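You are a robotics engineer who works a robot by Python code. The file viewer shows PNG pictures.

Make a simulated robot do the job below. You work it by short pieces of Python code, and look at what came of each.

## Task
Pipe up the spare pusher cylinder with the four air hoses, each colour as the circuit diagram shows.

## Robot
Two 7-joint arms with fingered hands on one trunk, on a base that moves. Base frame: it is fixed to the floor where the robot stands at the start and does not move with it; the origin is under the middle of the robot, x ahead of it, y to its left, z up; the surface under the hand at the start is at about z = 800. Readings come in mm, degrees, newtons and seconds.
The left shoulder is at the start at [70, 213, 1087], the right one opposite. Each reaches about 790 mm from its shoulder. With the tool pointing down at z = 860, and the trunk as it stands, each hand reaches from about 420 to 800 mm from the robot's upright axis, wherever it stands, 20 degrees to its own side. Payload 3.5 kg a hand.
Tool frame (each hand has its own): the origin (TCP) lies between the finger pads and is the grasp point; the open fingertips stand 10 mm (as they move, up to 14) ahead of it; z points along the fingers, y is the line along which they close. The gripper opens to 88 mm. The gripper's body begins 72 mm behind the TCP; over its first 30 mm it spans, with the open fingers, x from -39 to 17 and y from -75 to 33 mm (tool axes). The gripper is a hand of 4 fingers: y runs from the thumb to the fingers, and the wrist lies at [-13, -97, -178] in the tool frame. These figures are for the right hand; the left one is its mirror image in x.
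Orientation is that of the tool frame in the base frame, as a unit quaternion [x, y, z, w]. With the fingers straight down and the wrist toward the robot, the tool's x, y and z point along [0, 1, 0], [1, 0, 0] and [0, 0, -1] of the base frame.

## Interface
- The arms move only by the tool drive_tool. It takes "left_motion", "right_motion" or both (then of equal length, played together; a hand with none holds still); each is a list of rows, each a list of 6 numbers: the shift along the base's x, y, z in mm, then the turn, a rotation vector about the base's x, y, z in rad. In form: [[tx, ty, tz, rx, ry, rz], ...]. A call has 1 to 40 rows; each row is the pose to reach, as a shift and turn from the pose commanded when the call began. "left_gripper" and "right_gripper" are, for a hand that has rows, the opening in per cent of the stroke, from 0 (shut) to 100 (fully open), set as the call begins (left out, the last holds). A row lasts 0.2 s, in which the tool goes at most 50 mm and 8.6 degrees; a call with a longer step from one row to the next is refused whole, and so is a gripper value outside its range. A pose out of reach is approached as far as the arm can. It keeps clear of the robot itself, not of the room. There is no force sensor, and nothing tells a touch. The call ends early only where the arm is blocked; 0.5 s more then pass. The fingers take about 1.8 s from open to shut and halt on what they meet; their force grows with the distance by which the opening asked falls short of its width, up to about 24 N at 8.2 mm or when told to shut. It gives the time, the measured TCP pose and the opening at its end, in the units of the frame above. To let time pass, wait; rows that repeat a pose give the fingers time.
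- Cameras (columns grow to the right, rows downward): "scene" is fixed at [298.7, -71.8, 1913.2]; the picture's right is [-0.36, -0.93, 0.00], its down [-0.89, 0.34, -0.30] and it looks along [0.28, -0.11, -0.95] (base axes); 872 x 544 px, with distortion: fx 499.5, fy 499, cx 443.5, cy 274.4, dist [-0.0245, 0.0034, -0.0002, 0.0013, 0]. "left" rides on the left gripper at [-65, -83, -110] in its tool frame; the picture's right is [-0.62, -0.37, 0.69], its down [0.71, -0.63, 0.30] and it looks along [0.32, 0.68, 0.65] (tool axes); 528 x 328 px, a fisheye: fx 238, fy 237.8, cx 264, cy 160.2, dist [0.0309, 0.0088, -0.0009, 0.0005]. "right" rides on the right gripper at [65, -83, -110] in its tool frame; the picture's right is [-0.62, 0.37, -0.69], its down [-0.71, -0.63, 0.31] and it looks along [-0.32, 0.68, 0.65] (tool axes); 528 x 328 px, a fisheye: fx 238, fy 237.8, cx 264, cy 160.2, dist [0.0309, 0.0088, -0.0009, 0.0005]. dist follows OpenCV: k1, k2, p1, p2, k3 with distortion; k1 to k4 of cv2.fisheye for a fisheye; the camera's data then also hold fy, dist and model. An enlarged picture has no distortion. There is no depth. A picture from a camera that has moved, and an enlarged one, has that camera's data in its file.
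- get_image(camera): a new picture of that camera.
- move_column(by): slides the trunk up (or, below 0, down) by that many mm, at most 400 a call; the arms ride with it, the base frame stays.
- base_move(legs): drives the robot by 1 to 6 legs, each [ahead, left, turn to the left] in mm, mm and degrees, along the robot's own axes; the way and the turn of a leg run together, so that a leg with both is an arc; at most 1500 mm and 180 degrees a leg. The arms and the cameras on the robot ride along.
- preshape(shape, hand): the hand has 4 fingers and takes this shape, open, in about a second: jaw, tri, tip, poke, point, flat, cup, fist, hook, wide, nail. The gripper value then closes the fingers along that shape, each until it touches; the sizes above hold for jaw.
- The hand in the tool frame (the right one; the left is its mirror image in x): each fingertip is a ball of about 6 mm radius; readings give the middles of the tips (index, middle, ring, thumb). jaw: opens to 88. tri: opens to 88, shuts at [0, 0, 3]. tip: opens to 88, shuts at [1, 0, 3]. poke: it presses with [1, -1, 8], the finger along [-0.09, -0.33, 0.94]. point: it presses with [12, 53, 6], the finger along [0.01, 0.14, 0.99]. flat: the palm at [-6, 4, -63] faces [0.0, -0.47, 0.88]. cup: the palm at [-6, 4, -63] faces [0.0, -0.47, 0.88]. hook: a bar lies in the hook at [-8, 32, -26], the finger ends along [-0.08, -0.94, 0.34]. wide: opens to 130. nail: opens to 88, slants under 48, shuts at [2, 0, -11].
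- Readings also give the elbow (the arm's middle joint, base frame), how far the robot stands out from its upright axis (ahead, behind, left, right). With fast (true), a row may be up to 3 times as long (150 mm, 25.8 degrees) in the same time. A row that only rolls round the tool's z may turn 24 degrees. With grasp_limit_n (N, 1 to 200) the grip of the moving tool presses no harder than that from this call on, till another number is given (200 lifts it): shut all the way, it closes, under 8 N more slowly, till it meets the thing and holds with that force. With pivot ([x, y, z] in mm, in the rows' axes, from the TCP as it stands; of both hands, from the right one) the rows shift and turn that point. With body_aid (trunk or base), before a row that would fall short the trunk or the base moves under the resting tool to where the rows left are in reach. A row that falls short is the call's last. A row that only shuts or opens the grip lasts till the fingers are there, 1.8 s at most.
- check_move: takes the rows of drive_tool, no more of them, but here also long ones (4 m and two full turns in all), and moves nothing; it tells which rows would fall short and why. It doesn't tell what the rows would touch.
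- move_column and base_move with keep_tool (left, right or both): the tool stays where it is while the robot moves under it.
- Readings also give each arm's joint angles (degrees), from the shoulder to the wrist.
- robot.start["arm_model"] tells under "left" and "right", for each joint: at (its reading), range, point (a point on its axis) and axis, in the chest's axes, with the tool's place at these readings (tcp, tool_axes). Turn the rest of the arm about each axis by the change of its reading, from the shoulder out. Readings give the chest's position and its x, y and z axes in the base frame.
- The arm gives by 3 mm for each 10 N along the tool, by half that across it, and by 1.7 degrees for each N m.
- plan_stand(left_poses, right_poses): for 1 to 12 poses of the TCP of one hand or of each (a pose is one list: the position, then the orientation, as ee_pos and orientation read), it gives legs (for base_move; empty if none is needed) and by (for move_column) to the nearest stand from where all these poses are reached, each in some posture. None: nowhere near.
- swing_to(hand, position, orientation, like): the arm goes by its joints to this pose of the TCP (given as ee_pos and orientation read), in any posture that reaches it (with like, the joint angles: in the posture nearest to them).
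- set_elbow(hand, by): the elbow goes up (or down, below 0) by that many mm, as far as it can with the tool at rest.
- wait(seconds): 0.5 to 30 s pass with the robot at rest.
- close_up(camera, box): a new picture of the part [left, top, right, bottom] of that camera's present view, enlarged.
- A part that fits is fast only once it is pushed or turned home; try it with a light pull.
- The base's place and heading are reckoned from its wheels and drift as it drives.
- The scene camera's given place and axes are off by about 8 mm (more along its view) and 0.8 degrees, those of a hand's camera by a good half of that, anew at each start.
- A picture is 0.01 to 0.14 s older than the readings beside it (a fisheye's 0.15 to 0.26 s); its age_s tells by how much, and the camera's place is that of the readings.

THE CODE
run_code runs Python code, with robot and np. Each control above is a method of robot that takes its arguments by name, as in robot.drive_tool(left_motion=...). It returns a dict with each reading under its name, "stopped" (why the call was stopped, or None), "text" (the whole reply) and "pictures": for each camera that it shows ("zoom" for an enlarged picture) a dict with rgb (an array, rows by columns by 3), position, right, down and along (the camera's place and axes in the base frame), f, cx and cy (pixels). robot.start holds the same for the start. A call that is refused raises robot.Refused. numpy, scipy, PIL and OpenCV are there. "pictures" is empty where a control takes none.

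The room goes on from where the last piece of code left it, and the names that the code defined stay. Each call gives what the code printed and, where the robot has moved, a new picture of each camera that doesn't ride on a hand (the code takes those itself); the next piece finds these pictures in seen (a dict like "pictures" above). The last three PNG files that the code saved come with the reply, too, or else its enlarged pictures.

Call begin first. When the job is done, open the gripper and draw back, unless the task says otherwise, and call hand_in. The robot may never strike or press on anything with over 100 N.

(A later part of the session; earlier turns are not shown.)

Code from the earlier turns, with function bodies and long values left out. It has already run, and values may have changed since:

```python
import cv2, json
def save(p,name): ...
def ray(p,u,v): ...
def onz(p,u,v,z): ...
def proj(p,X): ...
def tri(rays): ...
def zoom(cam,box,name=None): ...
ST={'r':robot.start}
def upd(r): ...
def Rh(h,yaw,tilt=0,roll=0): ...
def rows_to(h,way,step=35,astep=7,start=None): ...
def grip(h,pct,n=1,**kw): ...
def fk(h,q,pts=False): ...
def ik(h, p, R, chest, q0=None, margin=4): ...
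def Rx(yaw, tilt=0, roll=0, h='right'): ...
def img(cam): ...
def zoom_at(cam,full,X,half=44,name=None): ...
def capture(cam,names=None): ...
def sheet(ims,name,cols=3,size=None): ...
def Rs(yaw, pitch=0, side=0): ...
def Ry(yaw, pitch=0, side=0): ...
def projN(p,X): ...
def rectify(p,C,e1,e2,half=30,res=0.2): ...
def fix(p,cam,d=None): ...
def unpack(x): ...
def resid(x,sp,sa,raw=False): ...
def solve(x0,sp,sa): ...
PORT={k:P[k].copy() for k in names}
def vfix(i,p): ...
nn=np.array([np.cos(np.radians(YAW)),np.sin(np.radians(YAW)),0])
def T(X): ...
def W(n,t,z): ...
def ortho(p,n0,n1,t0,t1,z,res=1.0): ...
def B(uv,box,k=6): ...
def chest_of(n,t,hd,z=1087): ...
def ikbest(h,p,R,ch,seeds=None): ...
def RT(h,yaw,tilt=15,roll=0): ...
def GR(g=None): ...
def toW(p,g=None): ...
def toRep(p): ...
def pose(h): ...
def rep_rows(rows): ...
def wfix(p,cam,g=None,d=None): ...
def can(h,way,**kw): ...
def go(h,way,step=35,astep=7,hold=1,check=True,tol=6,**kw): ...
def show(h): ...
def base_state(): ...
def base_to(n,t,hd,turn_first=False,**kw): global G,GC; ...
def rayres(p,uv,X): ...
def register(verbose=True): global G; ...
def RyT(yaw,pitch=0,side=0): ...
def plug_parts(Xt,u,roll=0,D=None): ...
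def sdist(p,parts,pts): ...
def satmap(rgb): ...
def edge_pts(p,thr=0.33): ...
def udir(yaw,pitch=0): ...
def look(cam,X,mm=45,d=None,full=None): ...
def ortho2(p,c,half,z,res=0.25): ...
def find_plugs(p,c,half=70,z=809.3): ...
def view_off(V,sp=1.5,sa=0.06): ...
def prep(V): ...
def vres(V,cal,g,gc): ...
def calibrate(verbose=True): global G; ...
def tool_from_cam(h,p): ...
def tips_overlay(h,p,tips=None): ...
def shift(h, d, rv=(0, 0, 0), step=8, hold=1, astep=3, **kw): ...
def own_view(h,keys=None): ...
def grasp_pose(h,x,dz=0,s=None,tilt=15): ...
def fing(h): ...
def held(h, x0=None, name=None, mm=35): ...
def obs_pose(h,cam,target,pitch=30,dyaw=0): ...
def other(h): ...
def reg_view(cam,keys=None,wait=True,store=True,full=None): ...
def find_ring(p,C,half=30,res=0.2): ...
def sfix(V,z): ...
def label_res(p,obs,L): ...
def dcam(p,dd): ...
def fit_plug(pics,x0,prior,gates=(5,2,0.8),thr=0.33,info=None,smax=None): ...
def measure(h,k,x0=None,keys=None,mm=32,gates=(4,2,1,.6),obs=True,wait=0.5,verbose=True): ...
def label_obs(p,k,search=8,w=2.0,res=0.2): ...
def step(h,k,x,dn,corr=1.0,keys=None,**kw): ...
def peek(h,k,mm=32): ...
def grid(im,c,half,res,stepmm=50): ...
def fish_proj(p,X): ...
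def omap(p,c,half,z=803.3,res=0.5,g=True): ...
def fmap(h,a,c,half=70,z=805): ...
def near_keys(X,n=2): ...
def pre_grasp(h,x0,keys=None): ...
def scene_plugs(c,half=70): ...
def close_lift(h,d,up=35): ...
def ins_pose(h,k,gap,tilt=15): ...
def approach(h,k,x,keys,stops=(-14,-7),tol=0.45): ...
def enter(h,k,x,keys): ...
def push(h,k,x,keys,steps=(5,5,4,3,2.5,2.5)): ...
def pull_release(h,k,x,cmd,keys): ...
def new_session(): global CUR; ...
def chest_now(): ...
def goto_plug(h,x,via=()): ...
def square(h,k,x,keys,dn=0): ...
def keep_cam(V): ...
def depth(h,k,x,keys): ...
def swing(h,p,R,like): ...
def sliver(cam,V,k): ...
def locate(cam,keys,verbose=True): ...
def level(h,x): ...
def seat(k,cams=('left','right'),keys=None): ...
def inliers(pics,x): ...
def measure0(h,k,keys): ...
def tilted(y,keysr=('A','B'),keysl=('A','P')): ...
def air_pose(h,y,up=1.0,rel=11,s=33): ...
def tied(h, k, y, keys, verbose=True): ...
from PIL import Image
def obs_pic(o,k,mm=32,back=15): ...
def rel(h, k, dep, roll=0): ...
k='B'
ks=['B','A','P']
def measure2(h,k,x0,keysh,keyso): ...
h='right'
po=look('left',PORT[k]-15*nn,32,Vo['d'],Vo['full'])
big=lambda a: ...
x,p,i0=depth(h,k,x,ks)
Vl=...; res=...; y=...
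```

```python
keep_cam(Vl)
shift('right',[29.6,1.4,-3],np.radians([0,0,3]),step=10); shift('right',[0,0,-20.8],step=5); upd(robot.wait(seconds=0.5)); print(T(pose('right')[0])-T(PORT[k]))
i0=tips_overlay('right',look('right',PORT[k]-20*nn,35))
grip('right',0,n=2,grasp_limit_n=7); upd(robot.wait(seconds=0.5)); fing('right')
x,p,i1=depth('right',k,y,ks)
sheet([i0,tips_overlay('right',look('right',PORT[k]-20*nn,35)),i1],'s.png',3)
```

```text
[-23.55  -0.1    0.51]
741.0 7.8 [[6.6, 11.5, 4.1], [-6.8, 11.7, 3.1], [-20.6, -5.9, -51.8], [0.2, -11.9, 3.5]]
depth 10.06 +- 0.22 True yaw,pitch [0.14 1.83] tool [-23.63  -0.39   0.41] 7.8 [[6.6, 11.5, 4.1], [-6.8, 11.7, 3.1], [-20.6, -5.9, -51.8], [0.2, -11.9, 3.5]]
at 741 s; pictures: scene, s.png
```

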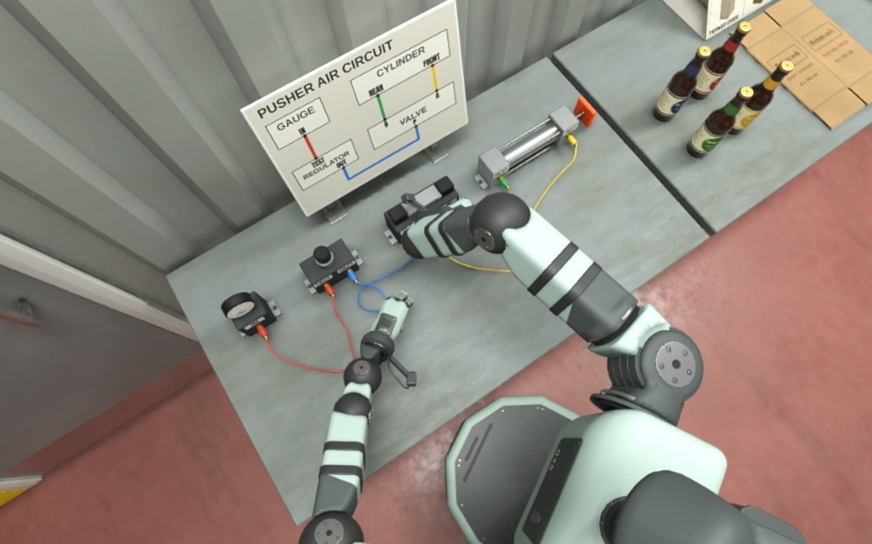

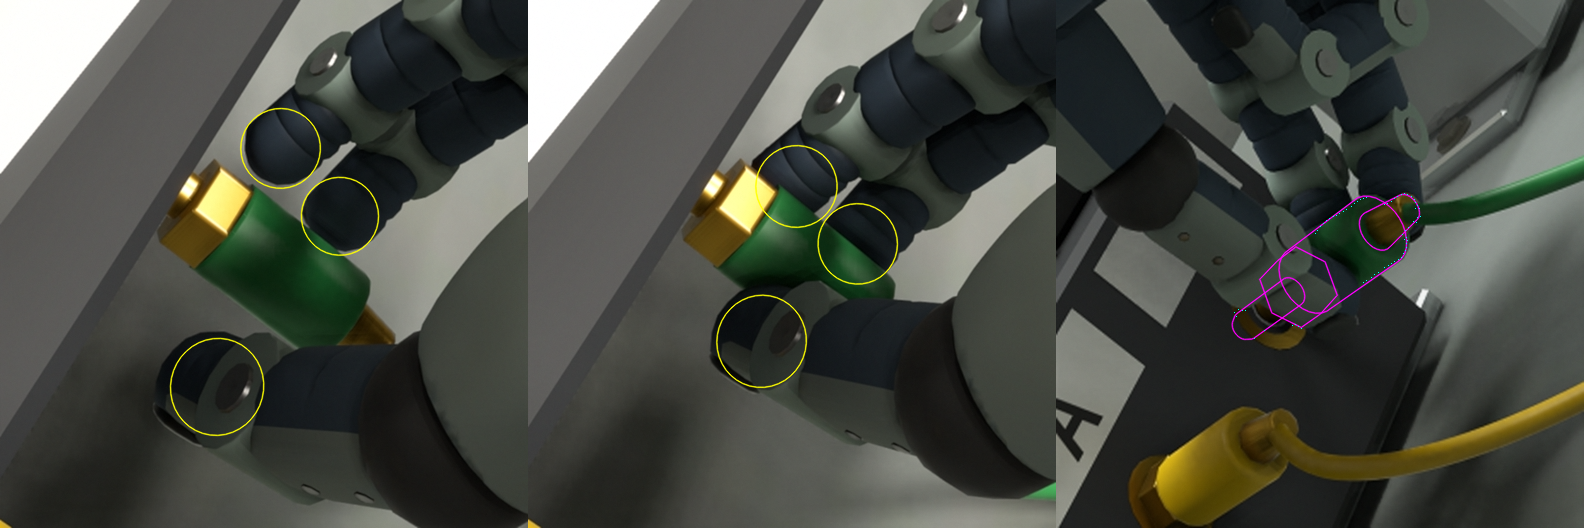

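```python
grip('right',0,n=1,grasp_limit_n=13); fing('right')
out=[]; prev=0; cmd=9
for dd in ([4,-0.6,0.9],[4,0,0],[3,0,0],[2.5,0,0],[2.5,0,0],[1.5,0,0]):
    if ST['r']['right_opening']<5: print('ABORT'); break
    shift('right',dd,step=1.7); cmd+=dd[0]; x=x.copy(); x[0]=min(x[0]+dd[0]*0.6,T(PORT[k])[0]+15.7)
    upd(robot.wait(seconds=0.5)); x,p,im=depth('right',k,x,ks); out.append(im); dp=x[0]-T(PORT[k])[0]
    if dp>15 and prev>15: break
    prev=dp
print(cmd); sheet(out,'s.png',3)
```

```text
741.6 7.6 [[7.0, 9.9, 4.2], [-7.4, 10.5, 3.7], [-20.9, -3.6, -54.8], [0.2, -11.9, 3.5]]
depth 10.1 +- 0.22 True yaw,pitch [-0.02  0.14] tool [-22.51  -1.69   1.41] 6.5 [[7.0, 9.9, 4.2], [-7.4, 10.5, 3.7], [-20.9, -3.6, -54.8], [-1.4, -10.6, 2.9]]
depth 12.42 +- 0.23 True yaw,pitch [ 0.06 -0.9 ] tool [-21.9   -2.98   1.11] 6.8 [[7.0, 9.9, 4.2], [-7.4, 10.5, 3.7], [-20.9, -3.6, -54.8], [-1.4, -10.6, 2.9]]
depth 12.49 +- 0.22 True yaw,pitch [ 0.16 -0.25] tool [-20.47  -2.61   1.01] 6.3 [[7.0, 9.9, 4.2], [-7.4, 10.5, 3.7], [-20.9, -3.6, -54.8], [-1.4, -10.6, 2.9]]
depth 13.46 +- 0.22 True yaw,pitch [0.17 0.19] tool [-19.93  -2.53   0.21] 6.3 [[7.0, 9.9, 4.2], [-7.8, 10.1, 3.2], [-20.9, -3.6, -54.8], [-1.4, -10.6, 2.9]]
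depth 17.61 +- 0.25 True yaw,pitch [0.15 0.01] tool [-14.82  -1.84   0.61] 6.3 [[7.0, 9.9, 4.2], [-7.8, 10.1, 3.2], [-20.9, -3.6, -54.8], [0.1, -10.8, 3.6]]
depth 17.32 +- 0.23 True yaw,pitch [ 0.15 -0.06] tool [-14.28  -1.77   0.61] 6.3 [[7.0, 9.9, 4.2], [-7.8, 10.1, 3.2], [-20.9, -3.6, -54.8], [0.1, -10.8, 3.6]]
26.5
at 750 s; pictures: scene, s.png
```

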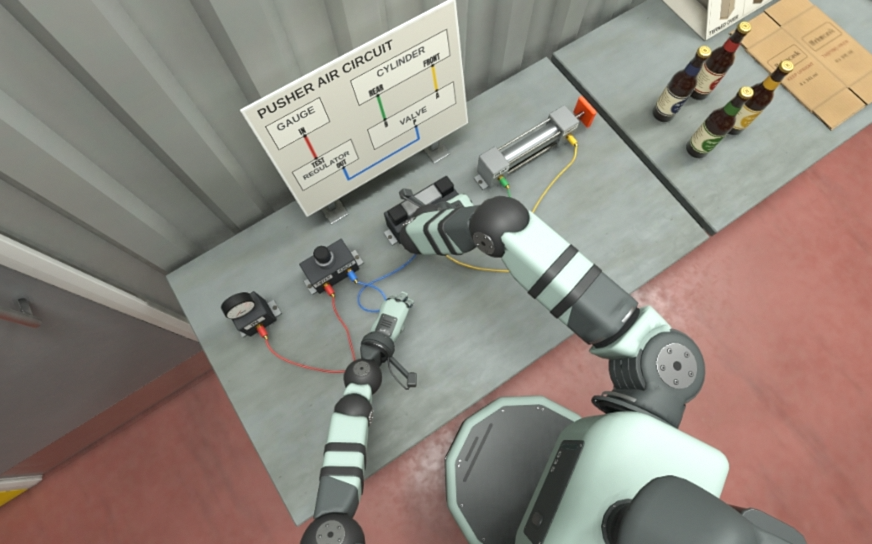

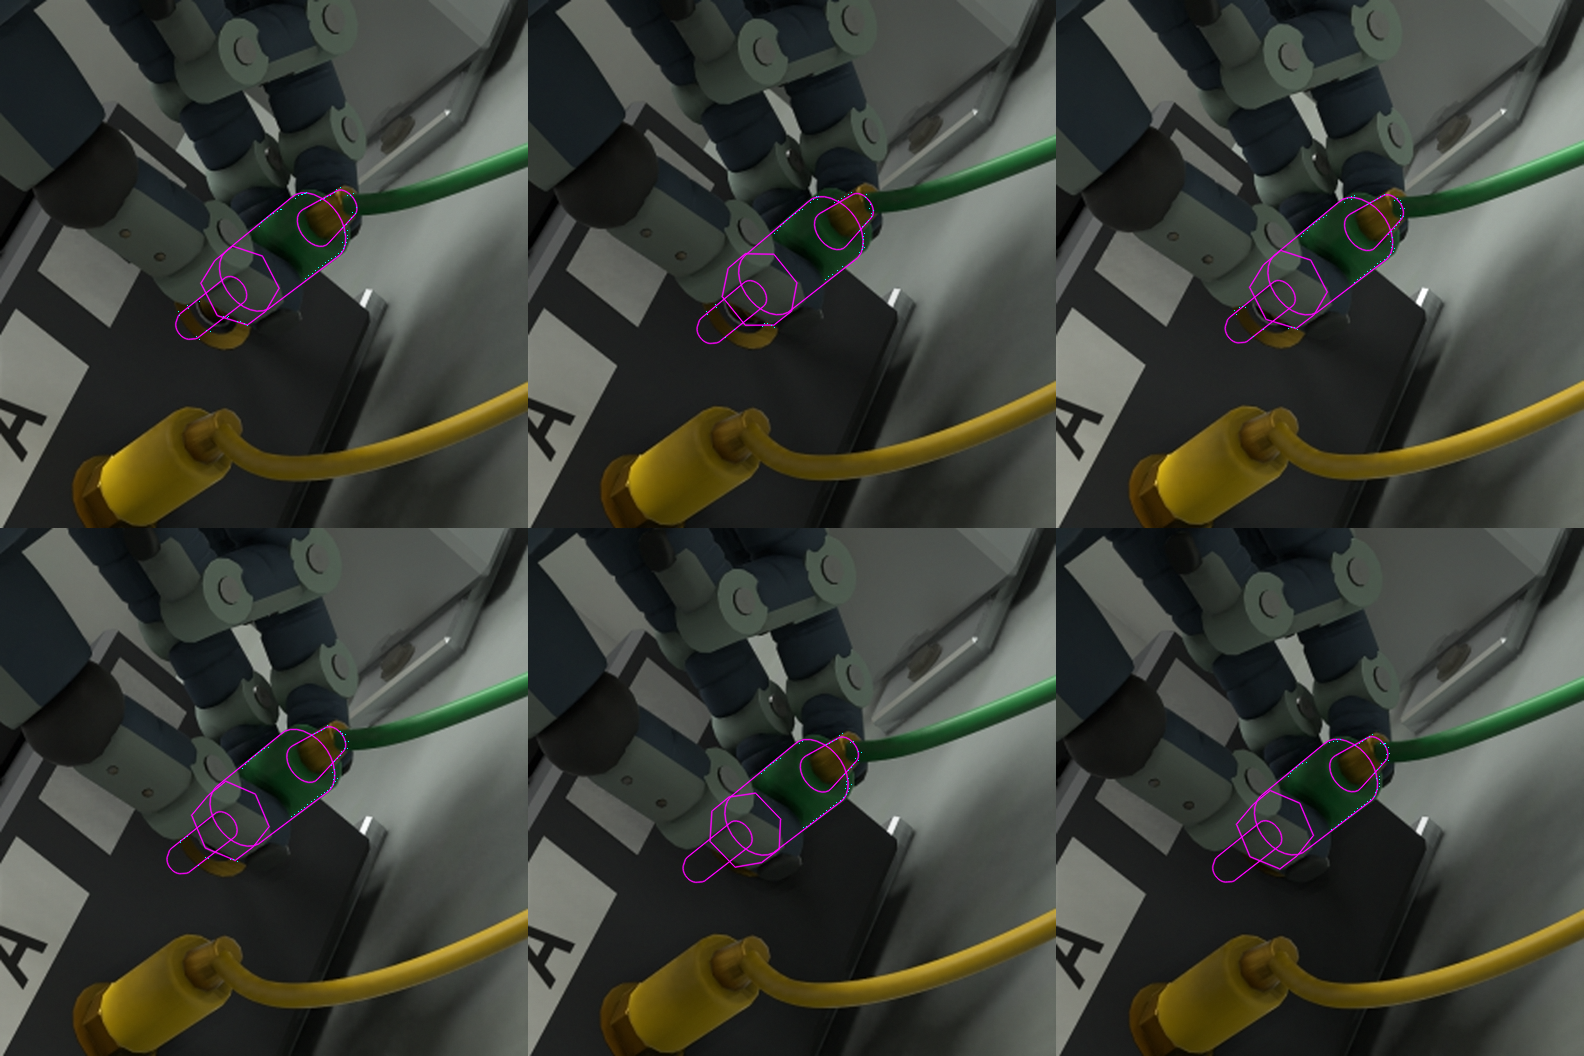

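```python
x,ims=pull_release('right',k,x,cmd,ks)
ims2=seat(k,keys=ks)
sheet(ims+ims2,'s.png',3)
```

```text
depth 18.04 +- 0.23 True yaw,pitch [ 0.07 -0.49] tool [-18.82  -0.13   0.71] 8.1 [[8.2, 9.6, 4.0], [-7.7, 9.5, 3.7], [-20.9, -3.6, -54.8], [2.5, -11.9, 3.3]]
755.1 28.2 [[7.7, 18.9, 2.6], [-7.4, 19.5, 2.4], [-20.9, -5.9, -47.4], [-0.1, -19.5, 1.9]]
depth 16.59 +- 0.22 True yaw,pitch [ 0.16 -0.7 ] tool [-73.76  -1.51  76.91] 28.3 [[7.7, 18.9, 2.6], [-7.4, 19.5, 2.4], [-20.9, -5.9, -47.4], [-0.1, -19.5, 1.9]]
  left rings [] labels [('B', 24), ('A', 24)] off [ 0.26 -0.04 -0.43] chi 10.9
  right rings [] labels [('B', 24), ('A', 24), ('P', 24)] off [ 0.83 -0.59  0.76] chi 17.0
B tip-port [16.3   0.66  0.81] sd [0.07 0.14 0.18] yaw,pitch [0.68 0.34]
at 758 s; pictures: scene, s.png
```

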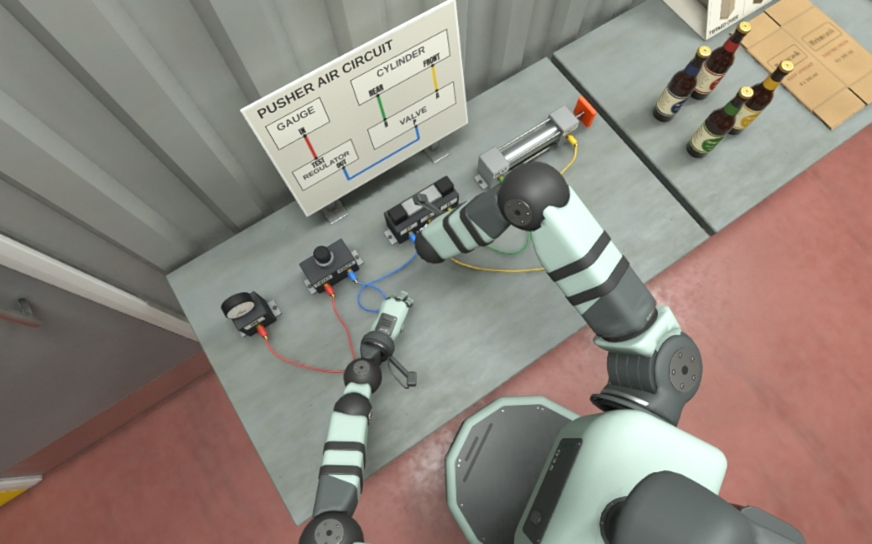

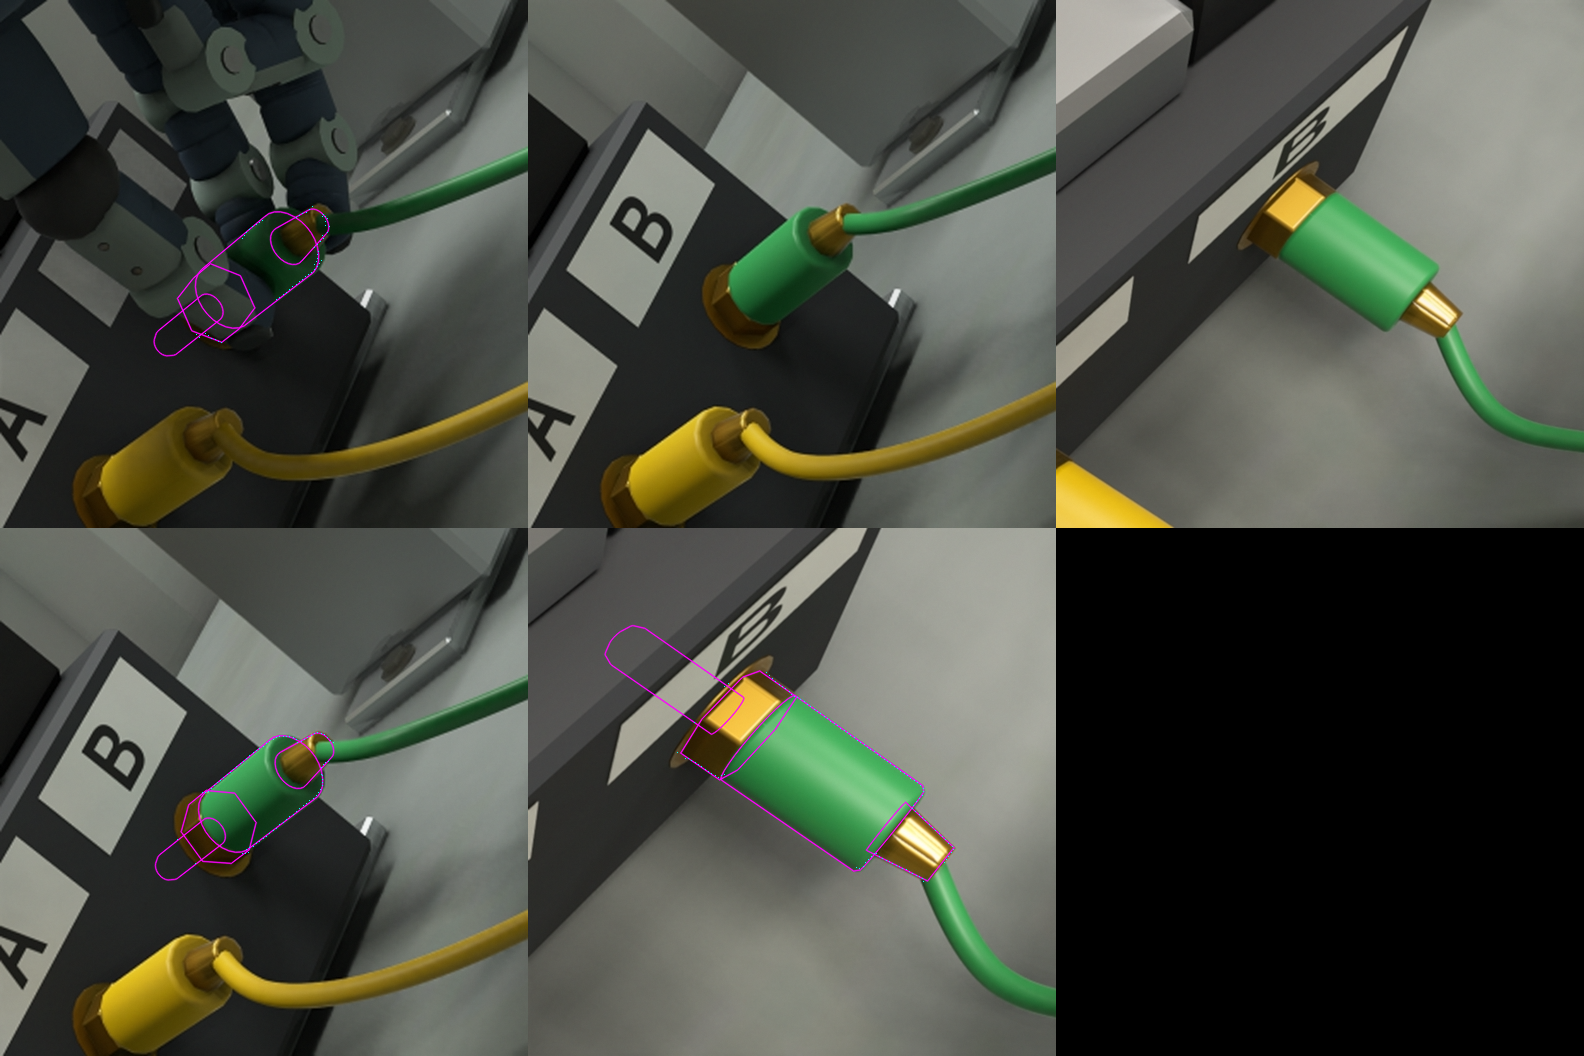

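```python
pl_,Rl_=pose('left')
go('left',[(pl_+W(-40,50,80),Rl_),(W(380,220,1030),RyT(-10,10))],step=35); show('left')
def view_pose(h,k,yaw=0): return PORT[k]+W(-75,0,85),RT(h,yaw,14)
def check(h,k,keys):
    upd(robot.wait(seconds=0.5)); V=locate(h,keys); p=look(h,PORT[k]-15*nn,32,V['d'],V['full']); raw=p['rgb'].copy()
    x,sd,ims=fit_plug([p],np.r_[T(PORT[k])+[16,0,0.3],0,0,0],np.array([3,.4,.4,3,3,60]),gates=(2,1,.6,.5))
    print(k,'depth',round(x[0]-T(PORT[k])[0],2),'+-',round(sd[0],2),'yaw,pitch',x[3:5],inliers([p],x)); return raw
CH={}
for k_,keys_ in [('A',['A','P','B']),('P',['P','A']),('OUT',['OUT','TEST']),('TEST',['TEST','OUT'])]:
    vp=view_pose('right',k_,0 if k_ in 'AP' else 10); r_=can('right',[vp]); print(k_,r_)
    if 'every row' not in r_: break
    go('right',vp,step=30); CH[k_]=check('right',k_,keys_)
sheet(list(CH.values()),'s.png',2)
```

```text
left T [ 380.32  221.46 1027.74] yaw -99.9 tilt 0.3 roll 10.1 open 4.7 q [126.3, 63.4, 46.3, 101.7, 28.3, -11.9, -83.2] elb [ -19.  231. 1277.] None
A every row is in reach
  right rings [] labels [('A', 24), ('P', 24), ('B', 24)] off [-1.42 -0.72  0.04] chi 12.2
A depth 16.19 +- 0.08 yaw,pitch [-1.16 -2.59] [311]
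P every row is in reach
  right rings [] labels [('P', 24), ('A', 24)] off [0.29 0.04 0.02] chi 6.1
P depth 16.15 +- 0.08 yaw,pitch [1.39 4.13] [330]
OUT every row is in reach
  right rings [] labels [('OUT', 20), ('TEST', 24)] off [-1.21 -0.94  0.27] chi 3.8
OUT depth 16.0 +- 0.08 yaw,pitch [1.89 5.61] [320]
TEST right hand would fall short: row 1, 2 (row 1: joint 2 at its end (1 is at the shoulder); short by 23.0 mm and 0.0 degrees; another posture of the arm reaches the last pose; with body_aid the robot looks for a place from which the rows are in reach)
at 769 s; pictures: scene, s.png
```

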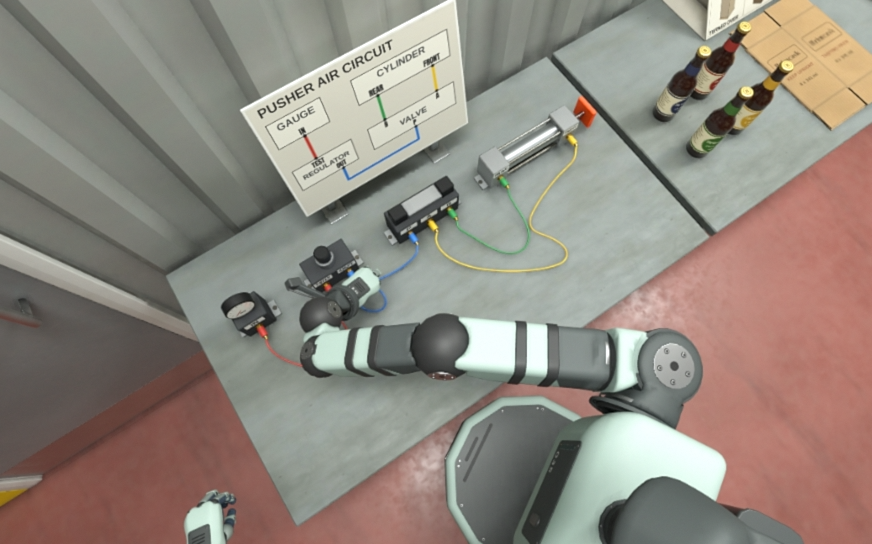

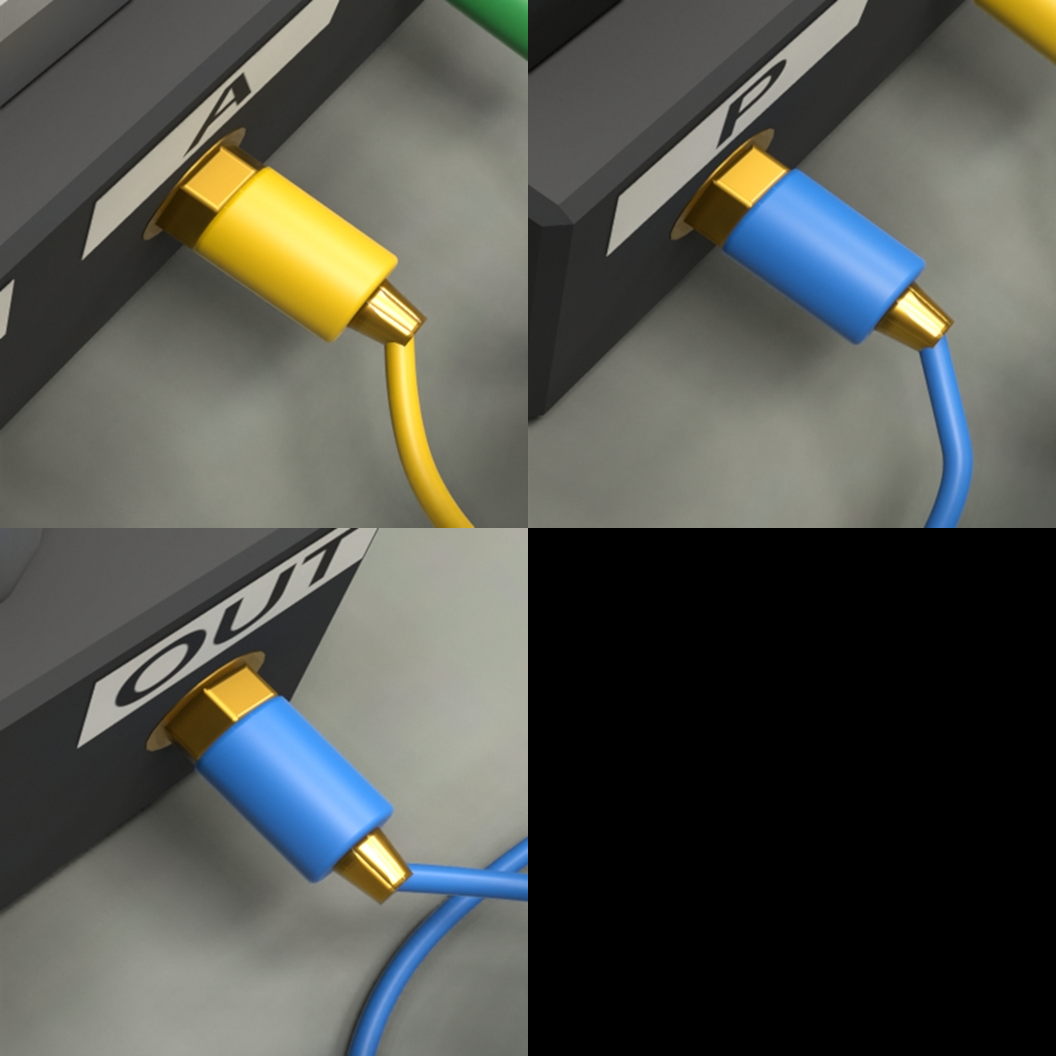

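```python
CH['TEST']=check('right','TEST',['TEST','OUT'])
go('right',[(W(600,-350,940),RT('right',0,14)),view_pose('right','REAR')],step=35); CH['REAR']=check('right','REAR',['REAR'])
vp=view_pose('right','FRONT'); r_=can('right',[vp]); print(r_)
if 'every row' in r_:
    go('right',vp,step=30); CH['FRONT']=check('right','FRONT',['FRONT'])
show('right')
sheet([CH[k_] for k_ in ('TEST','REAR','FRONT') if k_ in CH],'s.png',3)
```

```text
right rings [] labels [('TEST', 24), ('OUT', 20)] off [-1.22 -0.9   0.22] chi 8.1
TEST depth 16.04 +- 0.08 yaw,pitch [0.83 0.46] [236]
  right rings [] labels [('REAR', 21)] off [ 0.1  -1.   -0.01] chi 1.3
REAR depth 16.02 +- 0.09 yaw,pitch [0.96 2.18] [256]
every row is in reach
  right rings [] labels [('FRONT', 24)] off [ 0.43 -1.14  0.8 ] chi 1.8
FRONT depth 15.78 +- 0.08 yaw,pitch [-0.91 -1.17] [306]
right T [ 618.08 -789.79  926.84] yaw 0.1 tilt 14.3 roll -0.3 open 28.2 q [144.5, 55.8, -33.4, 83.5, 34.7, 1.7, 47.1] elb [ 398. -603. 1316.] None
at 776 s; pictures: scene, s.png
```

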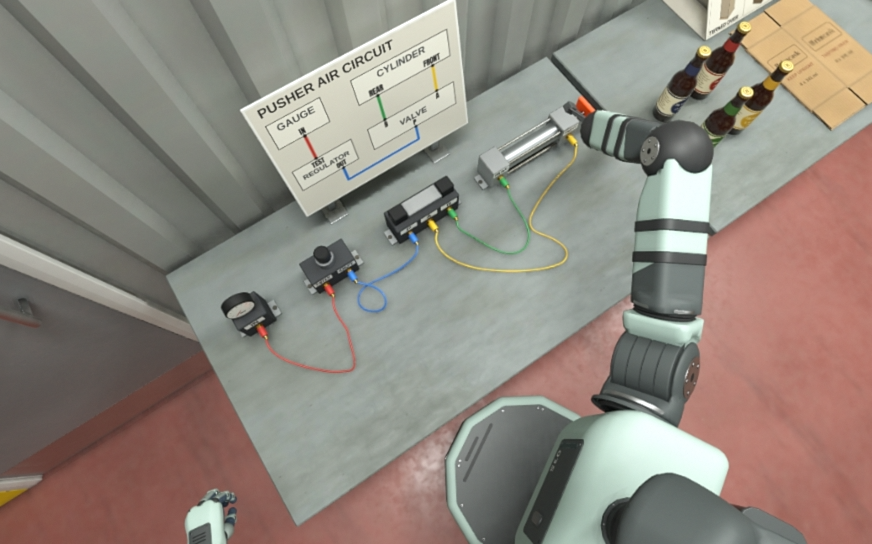

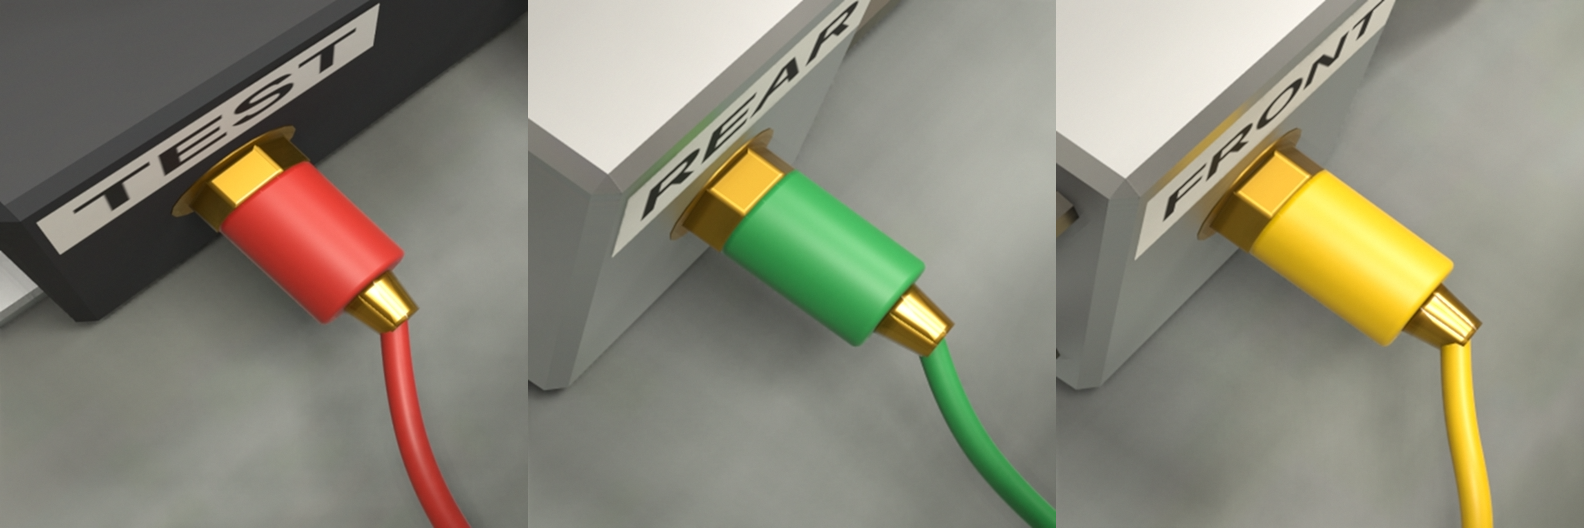

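```python
go('right',[(W(420,-800,960),RT('right',-20,15))],step=35); show('right')
vp=(PORT['IN']+W(-85,0,95),RT('left',-10,14)); way=[(W(520,140,1000),RT('left',-50,14)),vp]
r_=can('left',way); print(r_)
if 'every row' in r_:
    go('left',way,step=30); show('left'); CH['IN']=check('left','IN',['IN','TEST']); sheet([CH['IN']],'s.png',1)
```

```text
right T [ 422.74 -799.15  959.44] yaw -20.0 tilt 15.0 roll 0.2 open 28.2 q [151.9, 37.5, -67.2, 120.4, 16.8, 10.6, 74.0] elb [ 381. -560. 1390.] None
every row is in reach
left T [610.35  78.47 935.54] yaw -10.0 tilt 13.8 roll 0.2 open 4.7 q [82.5, -13.2, 112.4, 16.6, 57.4, 57.1, -27.4] elb [ 272.   -8. 1178.] None
  left rings [] labels [('IN', 24)] off [0.43 0.9  1.59] chi 4.1
IN depth 15.59 +- 0.16 yaw,pitch [ 1.52 -1.09] [276]
at 785 s; pictures: scene, s.png
```

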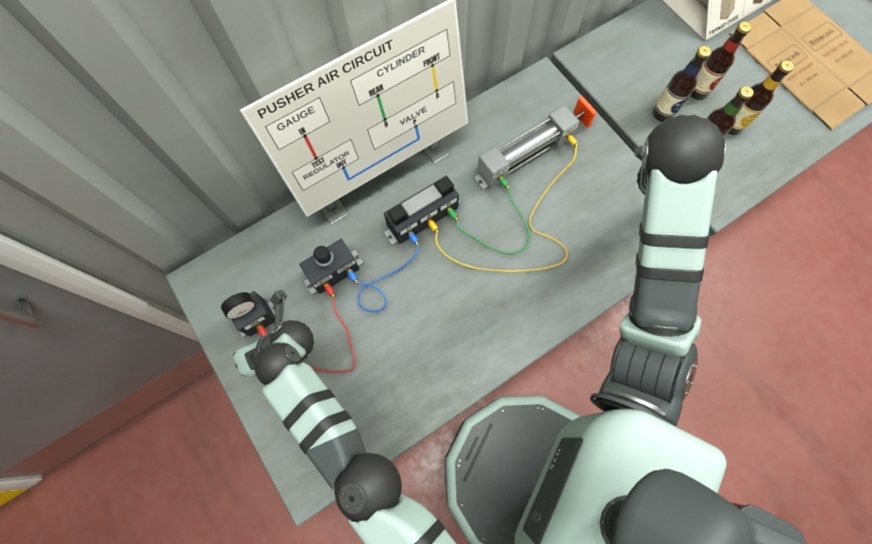

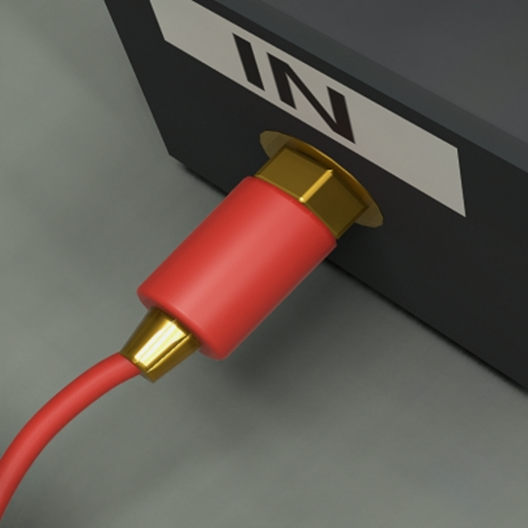

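```python
vp2=(PORT['TEST']+W(-85,0,95),RT('left',-10,14)); r_=can('left',[vp2]); print(r_)
if 'every row' in r_:
    go('left',vp2,step=30); CH['TEST2']=check('left','TEST',['TEST','OUT'])
way=[(W(520,100,1000),RT('left',-50,14)),(W(380,220,1030),RyT(-10,10))]
go('left',way,step=35); show('left')
upd(robot.drive_tool(left_motion=[[0]*6]*2,right_motion=[[0]*6]*2,left_gripper=100,right_gripper=100))
upd(robot.wait(seconds=3)); show('left'); show('right')
z1=robot.close_up(camera='scene',box=[225,0,485,225])['pictures']['zoom']['rgb']
z2=robot.close_up(camera='scene',box=[200,80,640,390])['pictures']['zoom']['rgb']
Image.fromarray(z1).save('d1.png'); Image.fromarray(z2).save('d2.png')
s0=robot.start['pictures']['scene']['rgb']; Image.fromarray(s0).save('d0.png')
```

```text
left hand would fall short: row 5 (row 5: the arm would meet the robot's body; short by 19.0 mm and 0.0 degrees; no clear posture reaches the last pose from here; it does with the base 100.0 mm ahead and 0.0 to the left; it does with the tool turned by [1.0, -15.0, 0.0] degrees about the base axes; with body_aid the robot looks for a place from which the rows are in reach)
left T [ 378.57  220.66 1029.34] yaw -99.8 tilt 0.3 roll 10.0 open 4.7 q [87.7, 67.8, 101.4, 99.2, 52.4, -5.5, -94.2] elb [ -17.  240. 1201.] None
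left T [ 378.47  220.68 1029.44] yaw -99.8 tilt 0.3 roll 10.0 open 88.2 q [87.7, 67.8, 101.5, 99.2, 52.4, -5.5, -94.2] elb [ -17.  240. 1201.] None
right T [ 422.57 -799.    959.54] yaw -20.0 tilt 15.0 roll 0.2 open 82.9 q [151.6, 37.2, -67.4, 120.5, 16.4, 10.5, 74.0] elb [ 374. -554. 1387.] None
at 797 s; pictures: scene, d1.png, d2.png, d0.png
```

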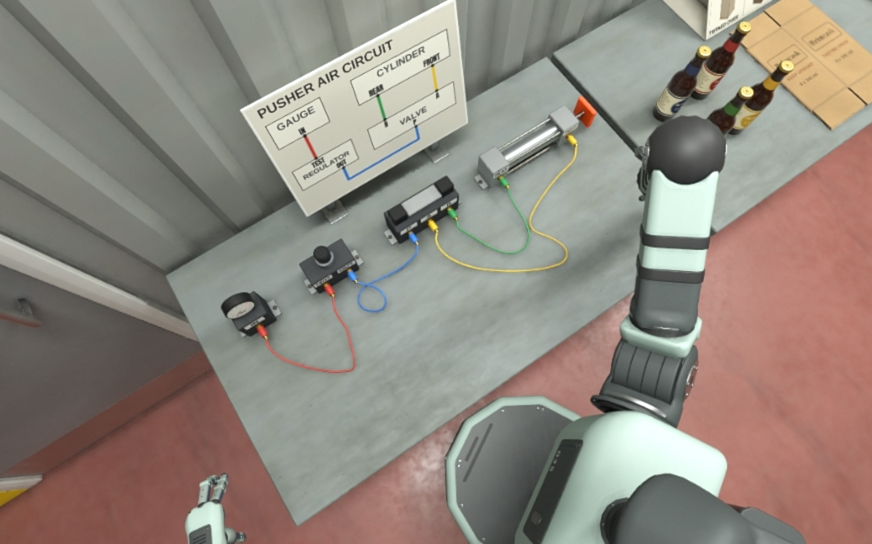

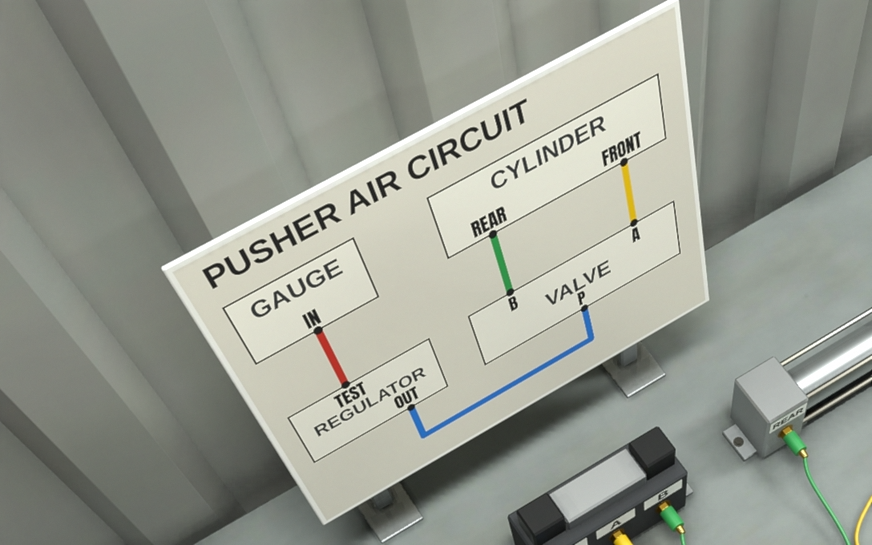

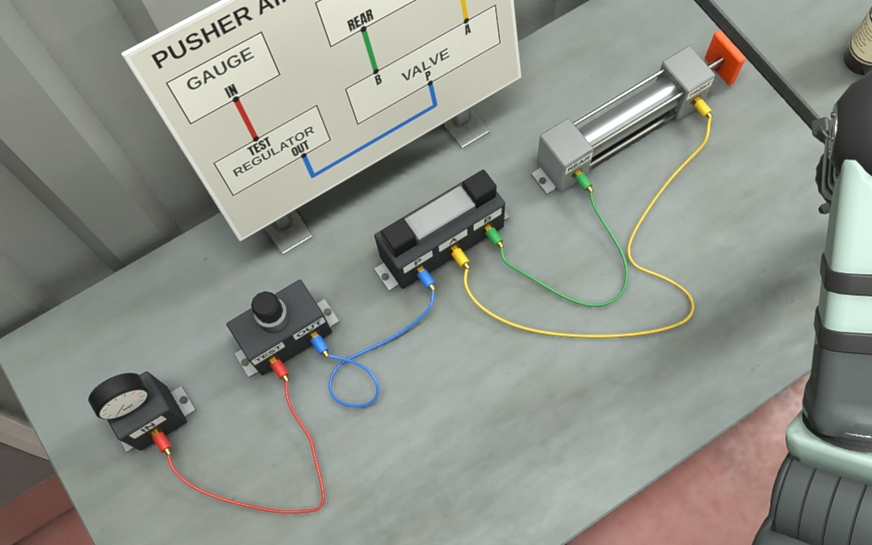

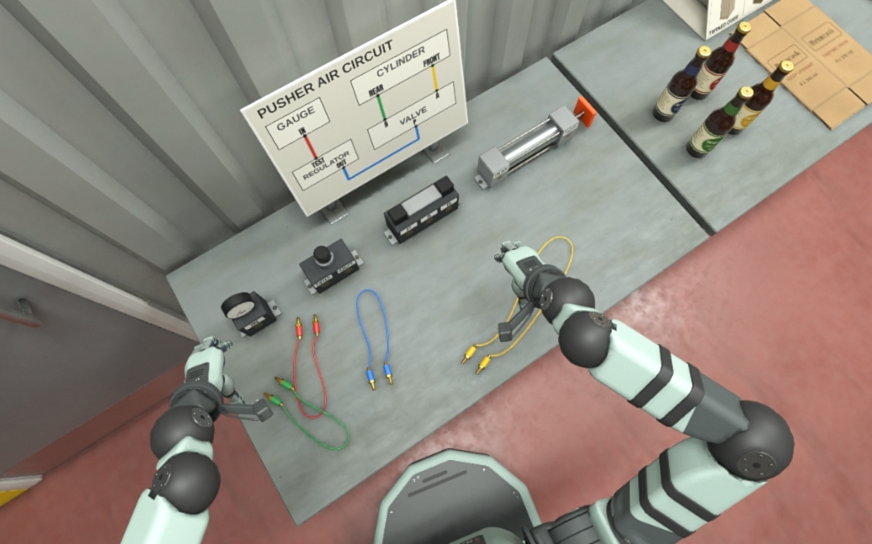

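```python
out=[]
for k_ in ['IN','TEST','OUT','P','A','B','REAR','FRONT']:
    p=look('scene',PORT[k_]-15*nn,45)
    x_,sd,ims=fit_plug([p],np.r_[T(PORT[k_])+[16,0,0.3],0,0.5,0],np.array([3,.8,.2,3,.5,60]),gates=(2,1,.6,.5))
    print(k_,round(x_[0]-T(PORT[k_])[0],2),'+-',round(sd[0],2))
    u_,v_=projN(p,(PORT[k_]-15*nn)[None])[0].astype(int); out.append(cv2.resize(p['rgb'][max(v_-130,0):v_+130,max(u_-130,0):u_+130],(400,400),interpolation=cv2.INTER_CUBIC))
sheet(out,'s.png',4)
```

```text
IN 15.82 +- 0.15
TEST 16.02 +- 0.16
OUT 16.34 +- 0.19
P 17.53 +- 0.16
A 15.97 +- 0.15
B 16.58 +- 0.16
REAR 16.4 +- 0.17
FRONT 15.64 +- 0.15
at 797 s; pictures: s.png
```

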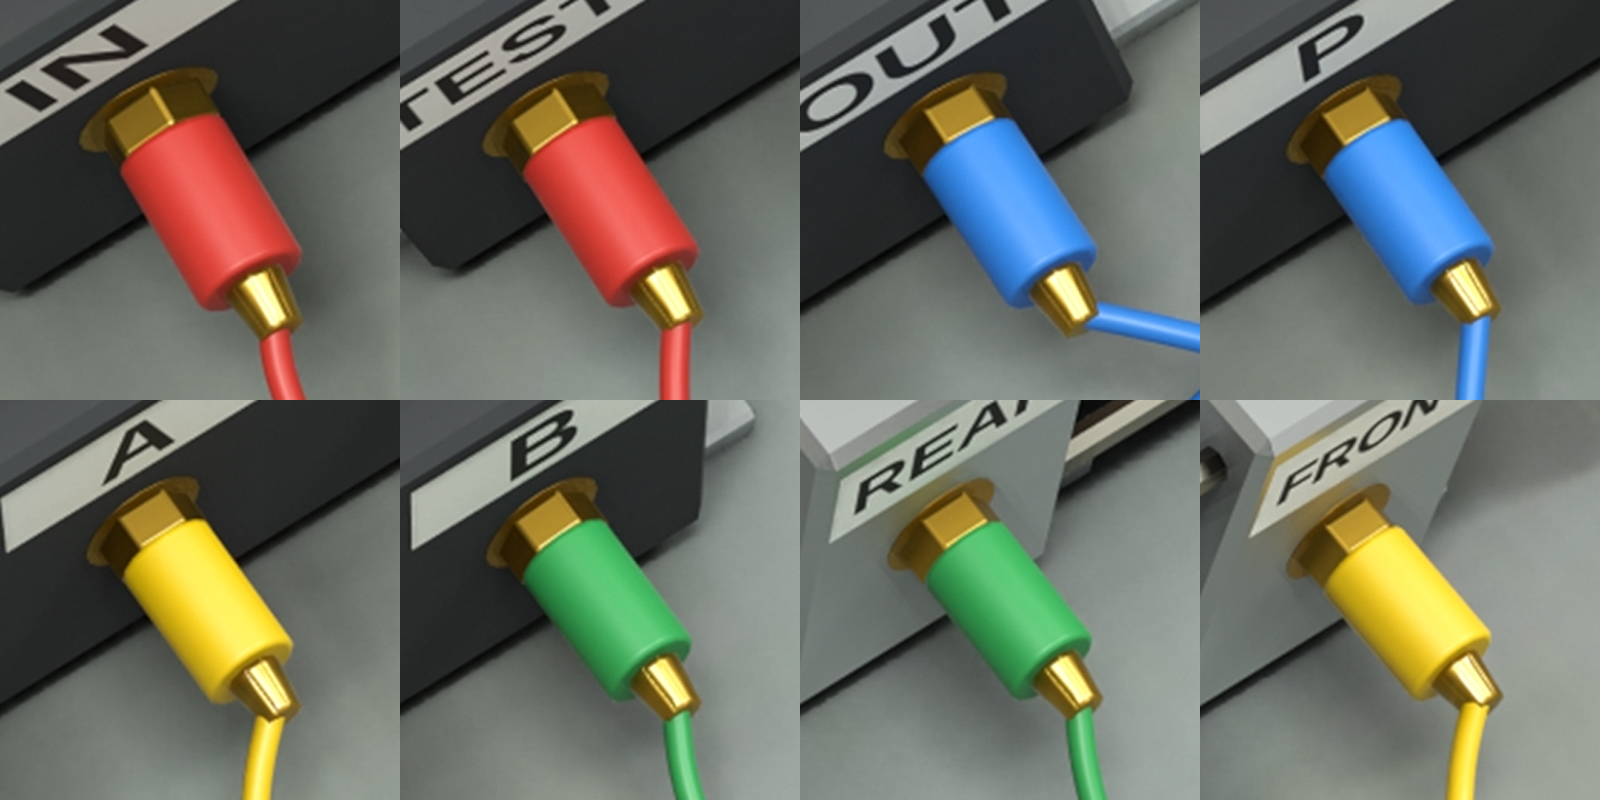

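Request:
hand_in()

```text
Handed in.
```

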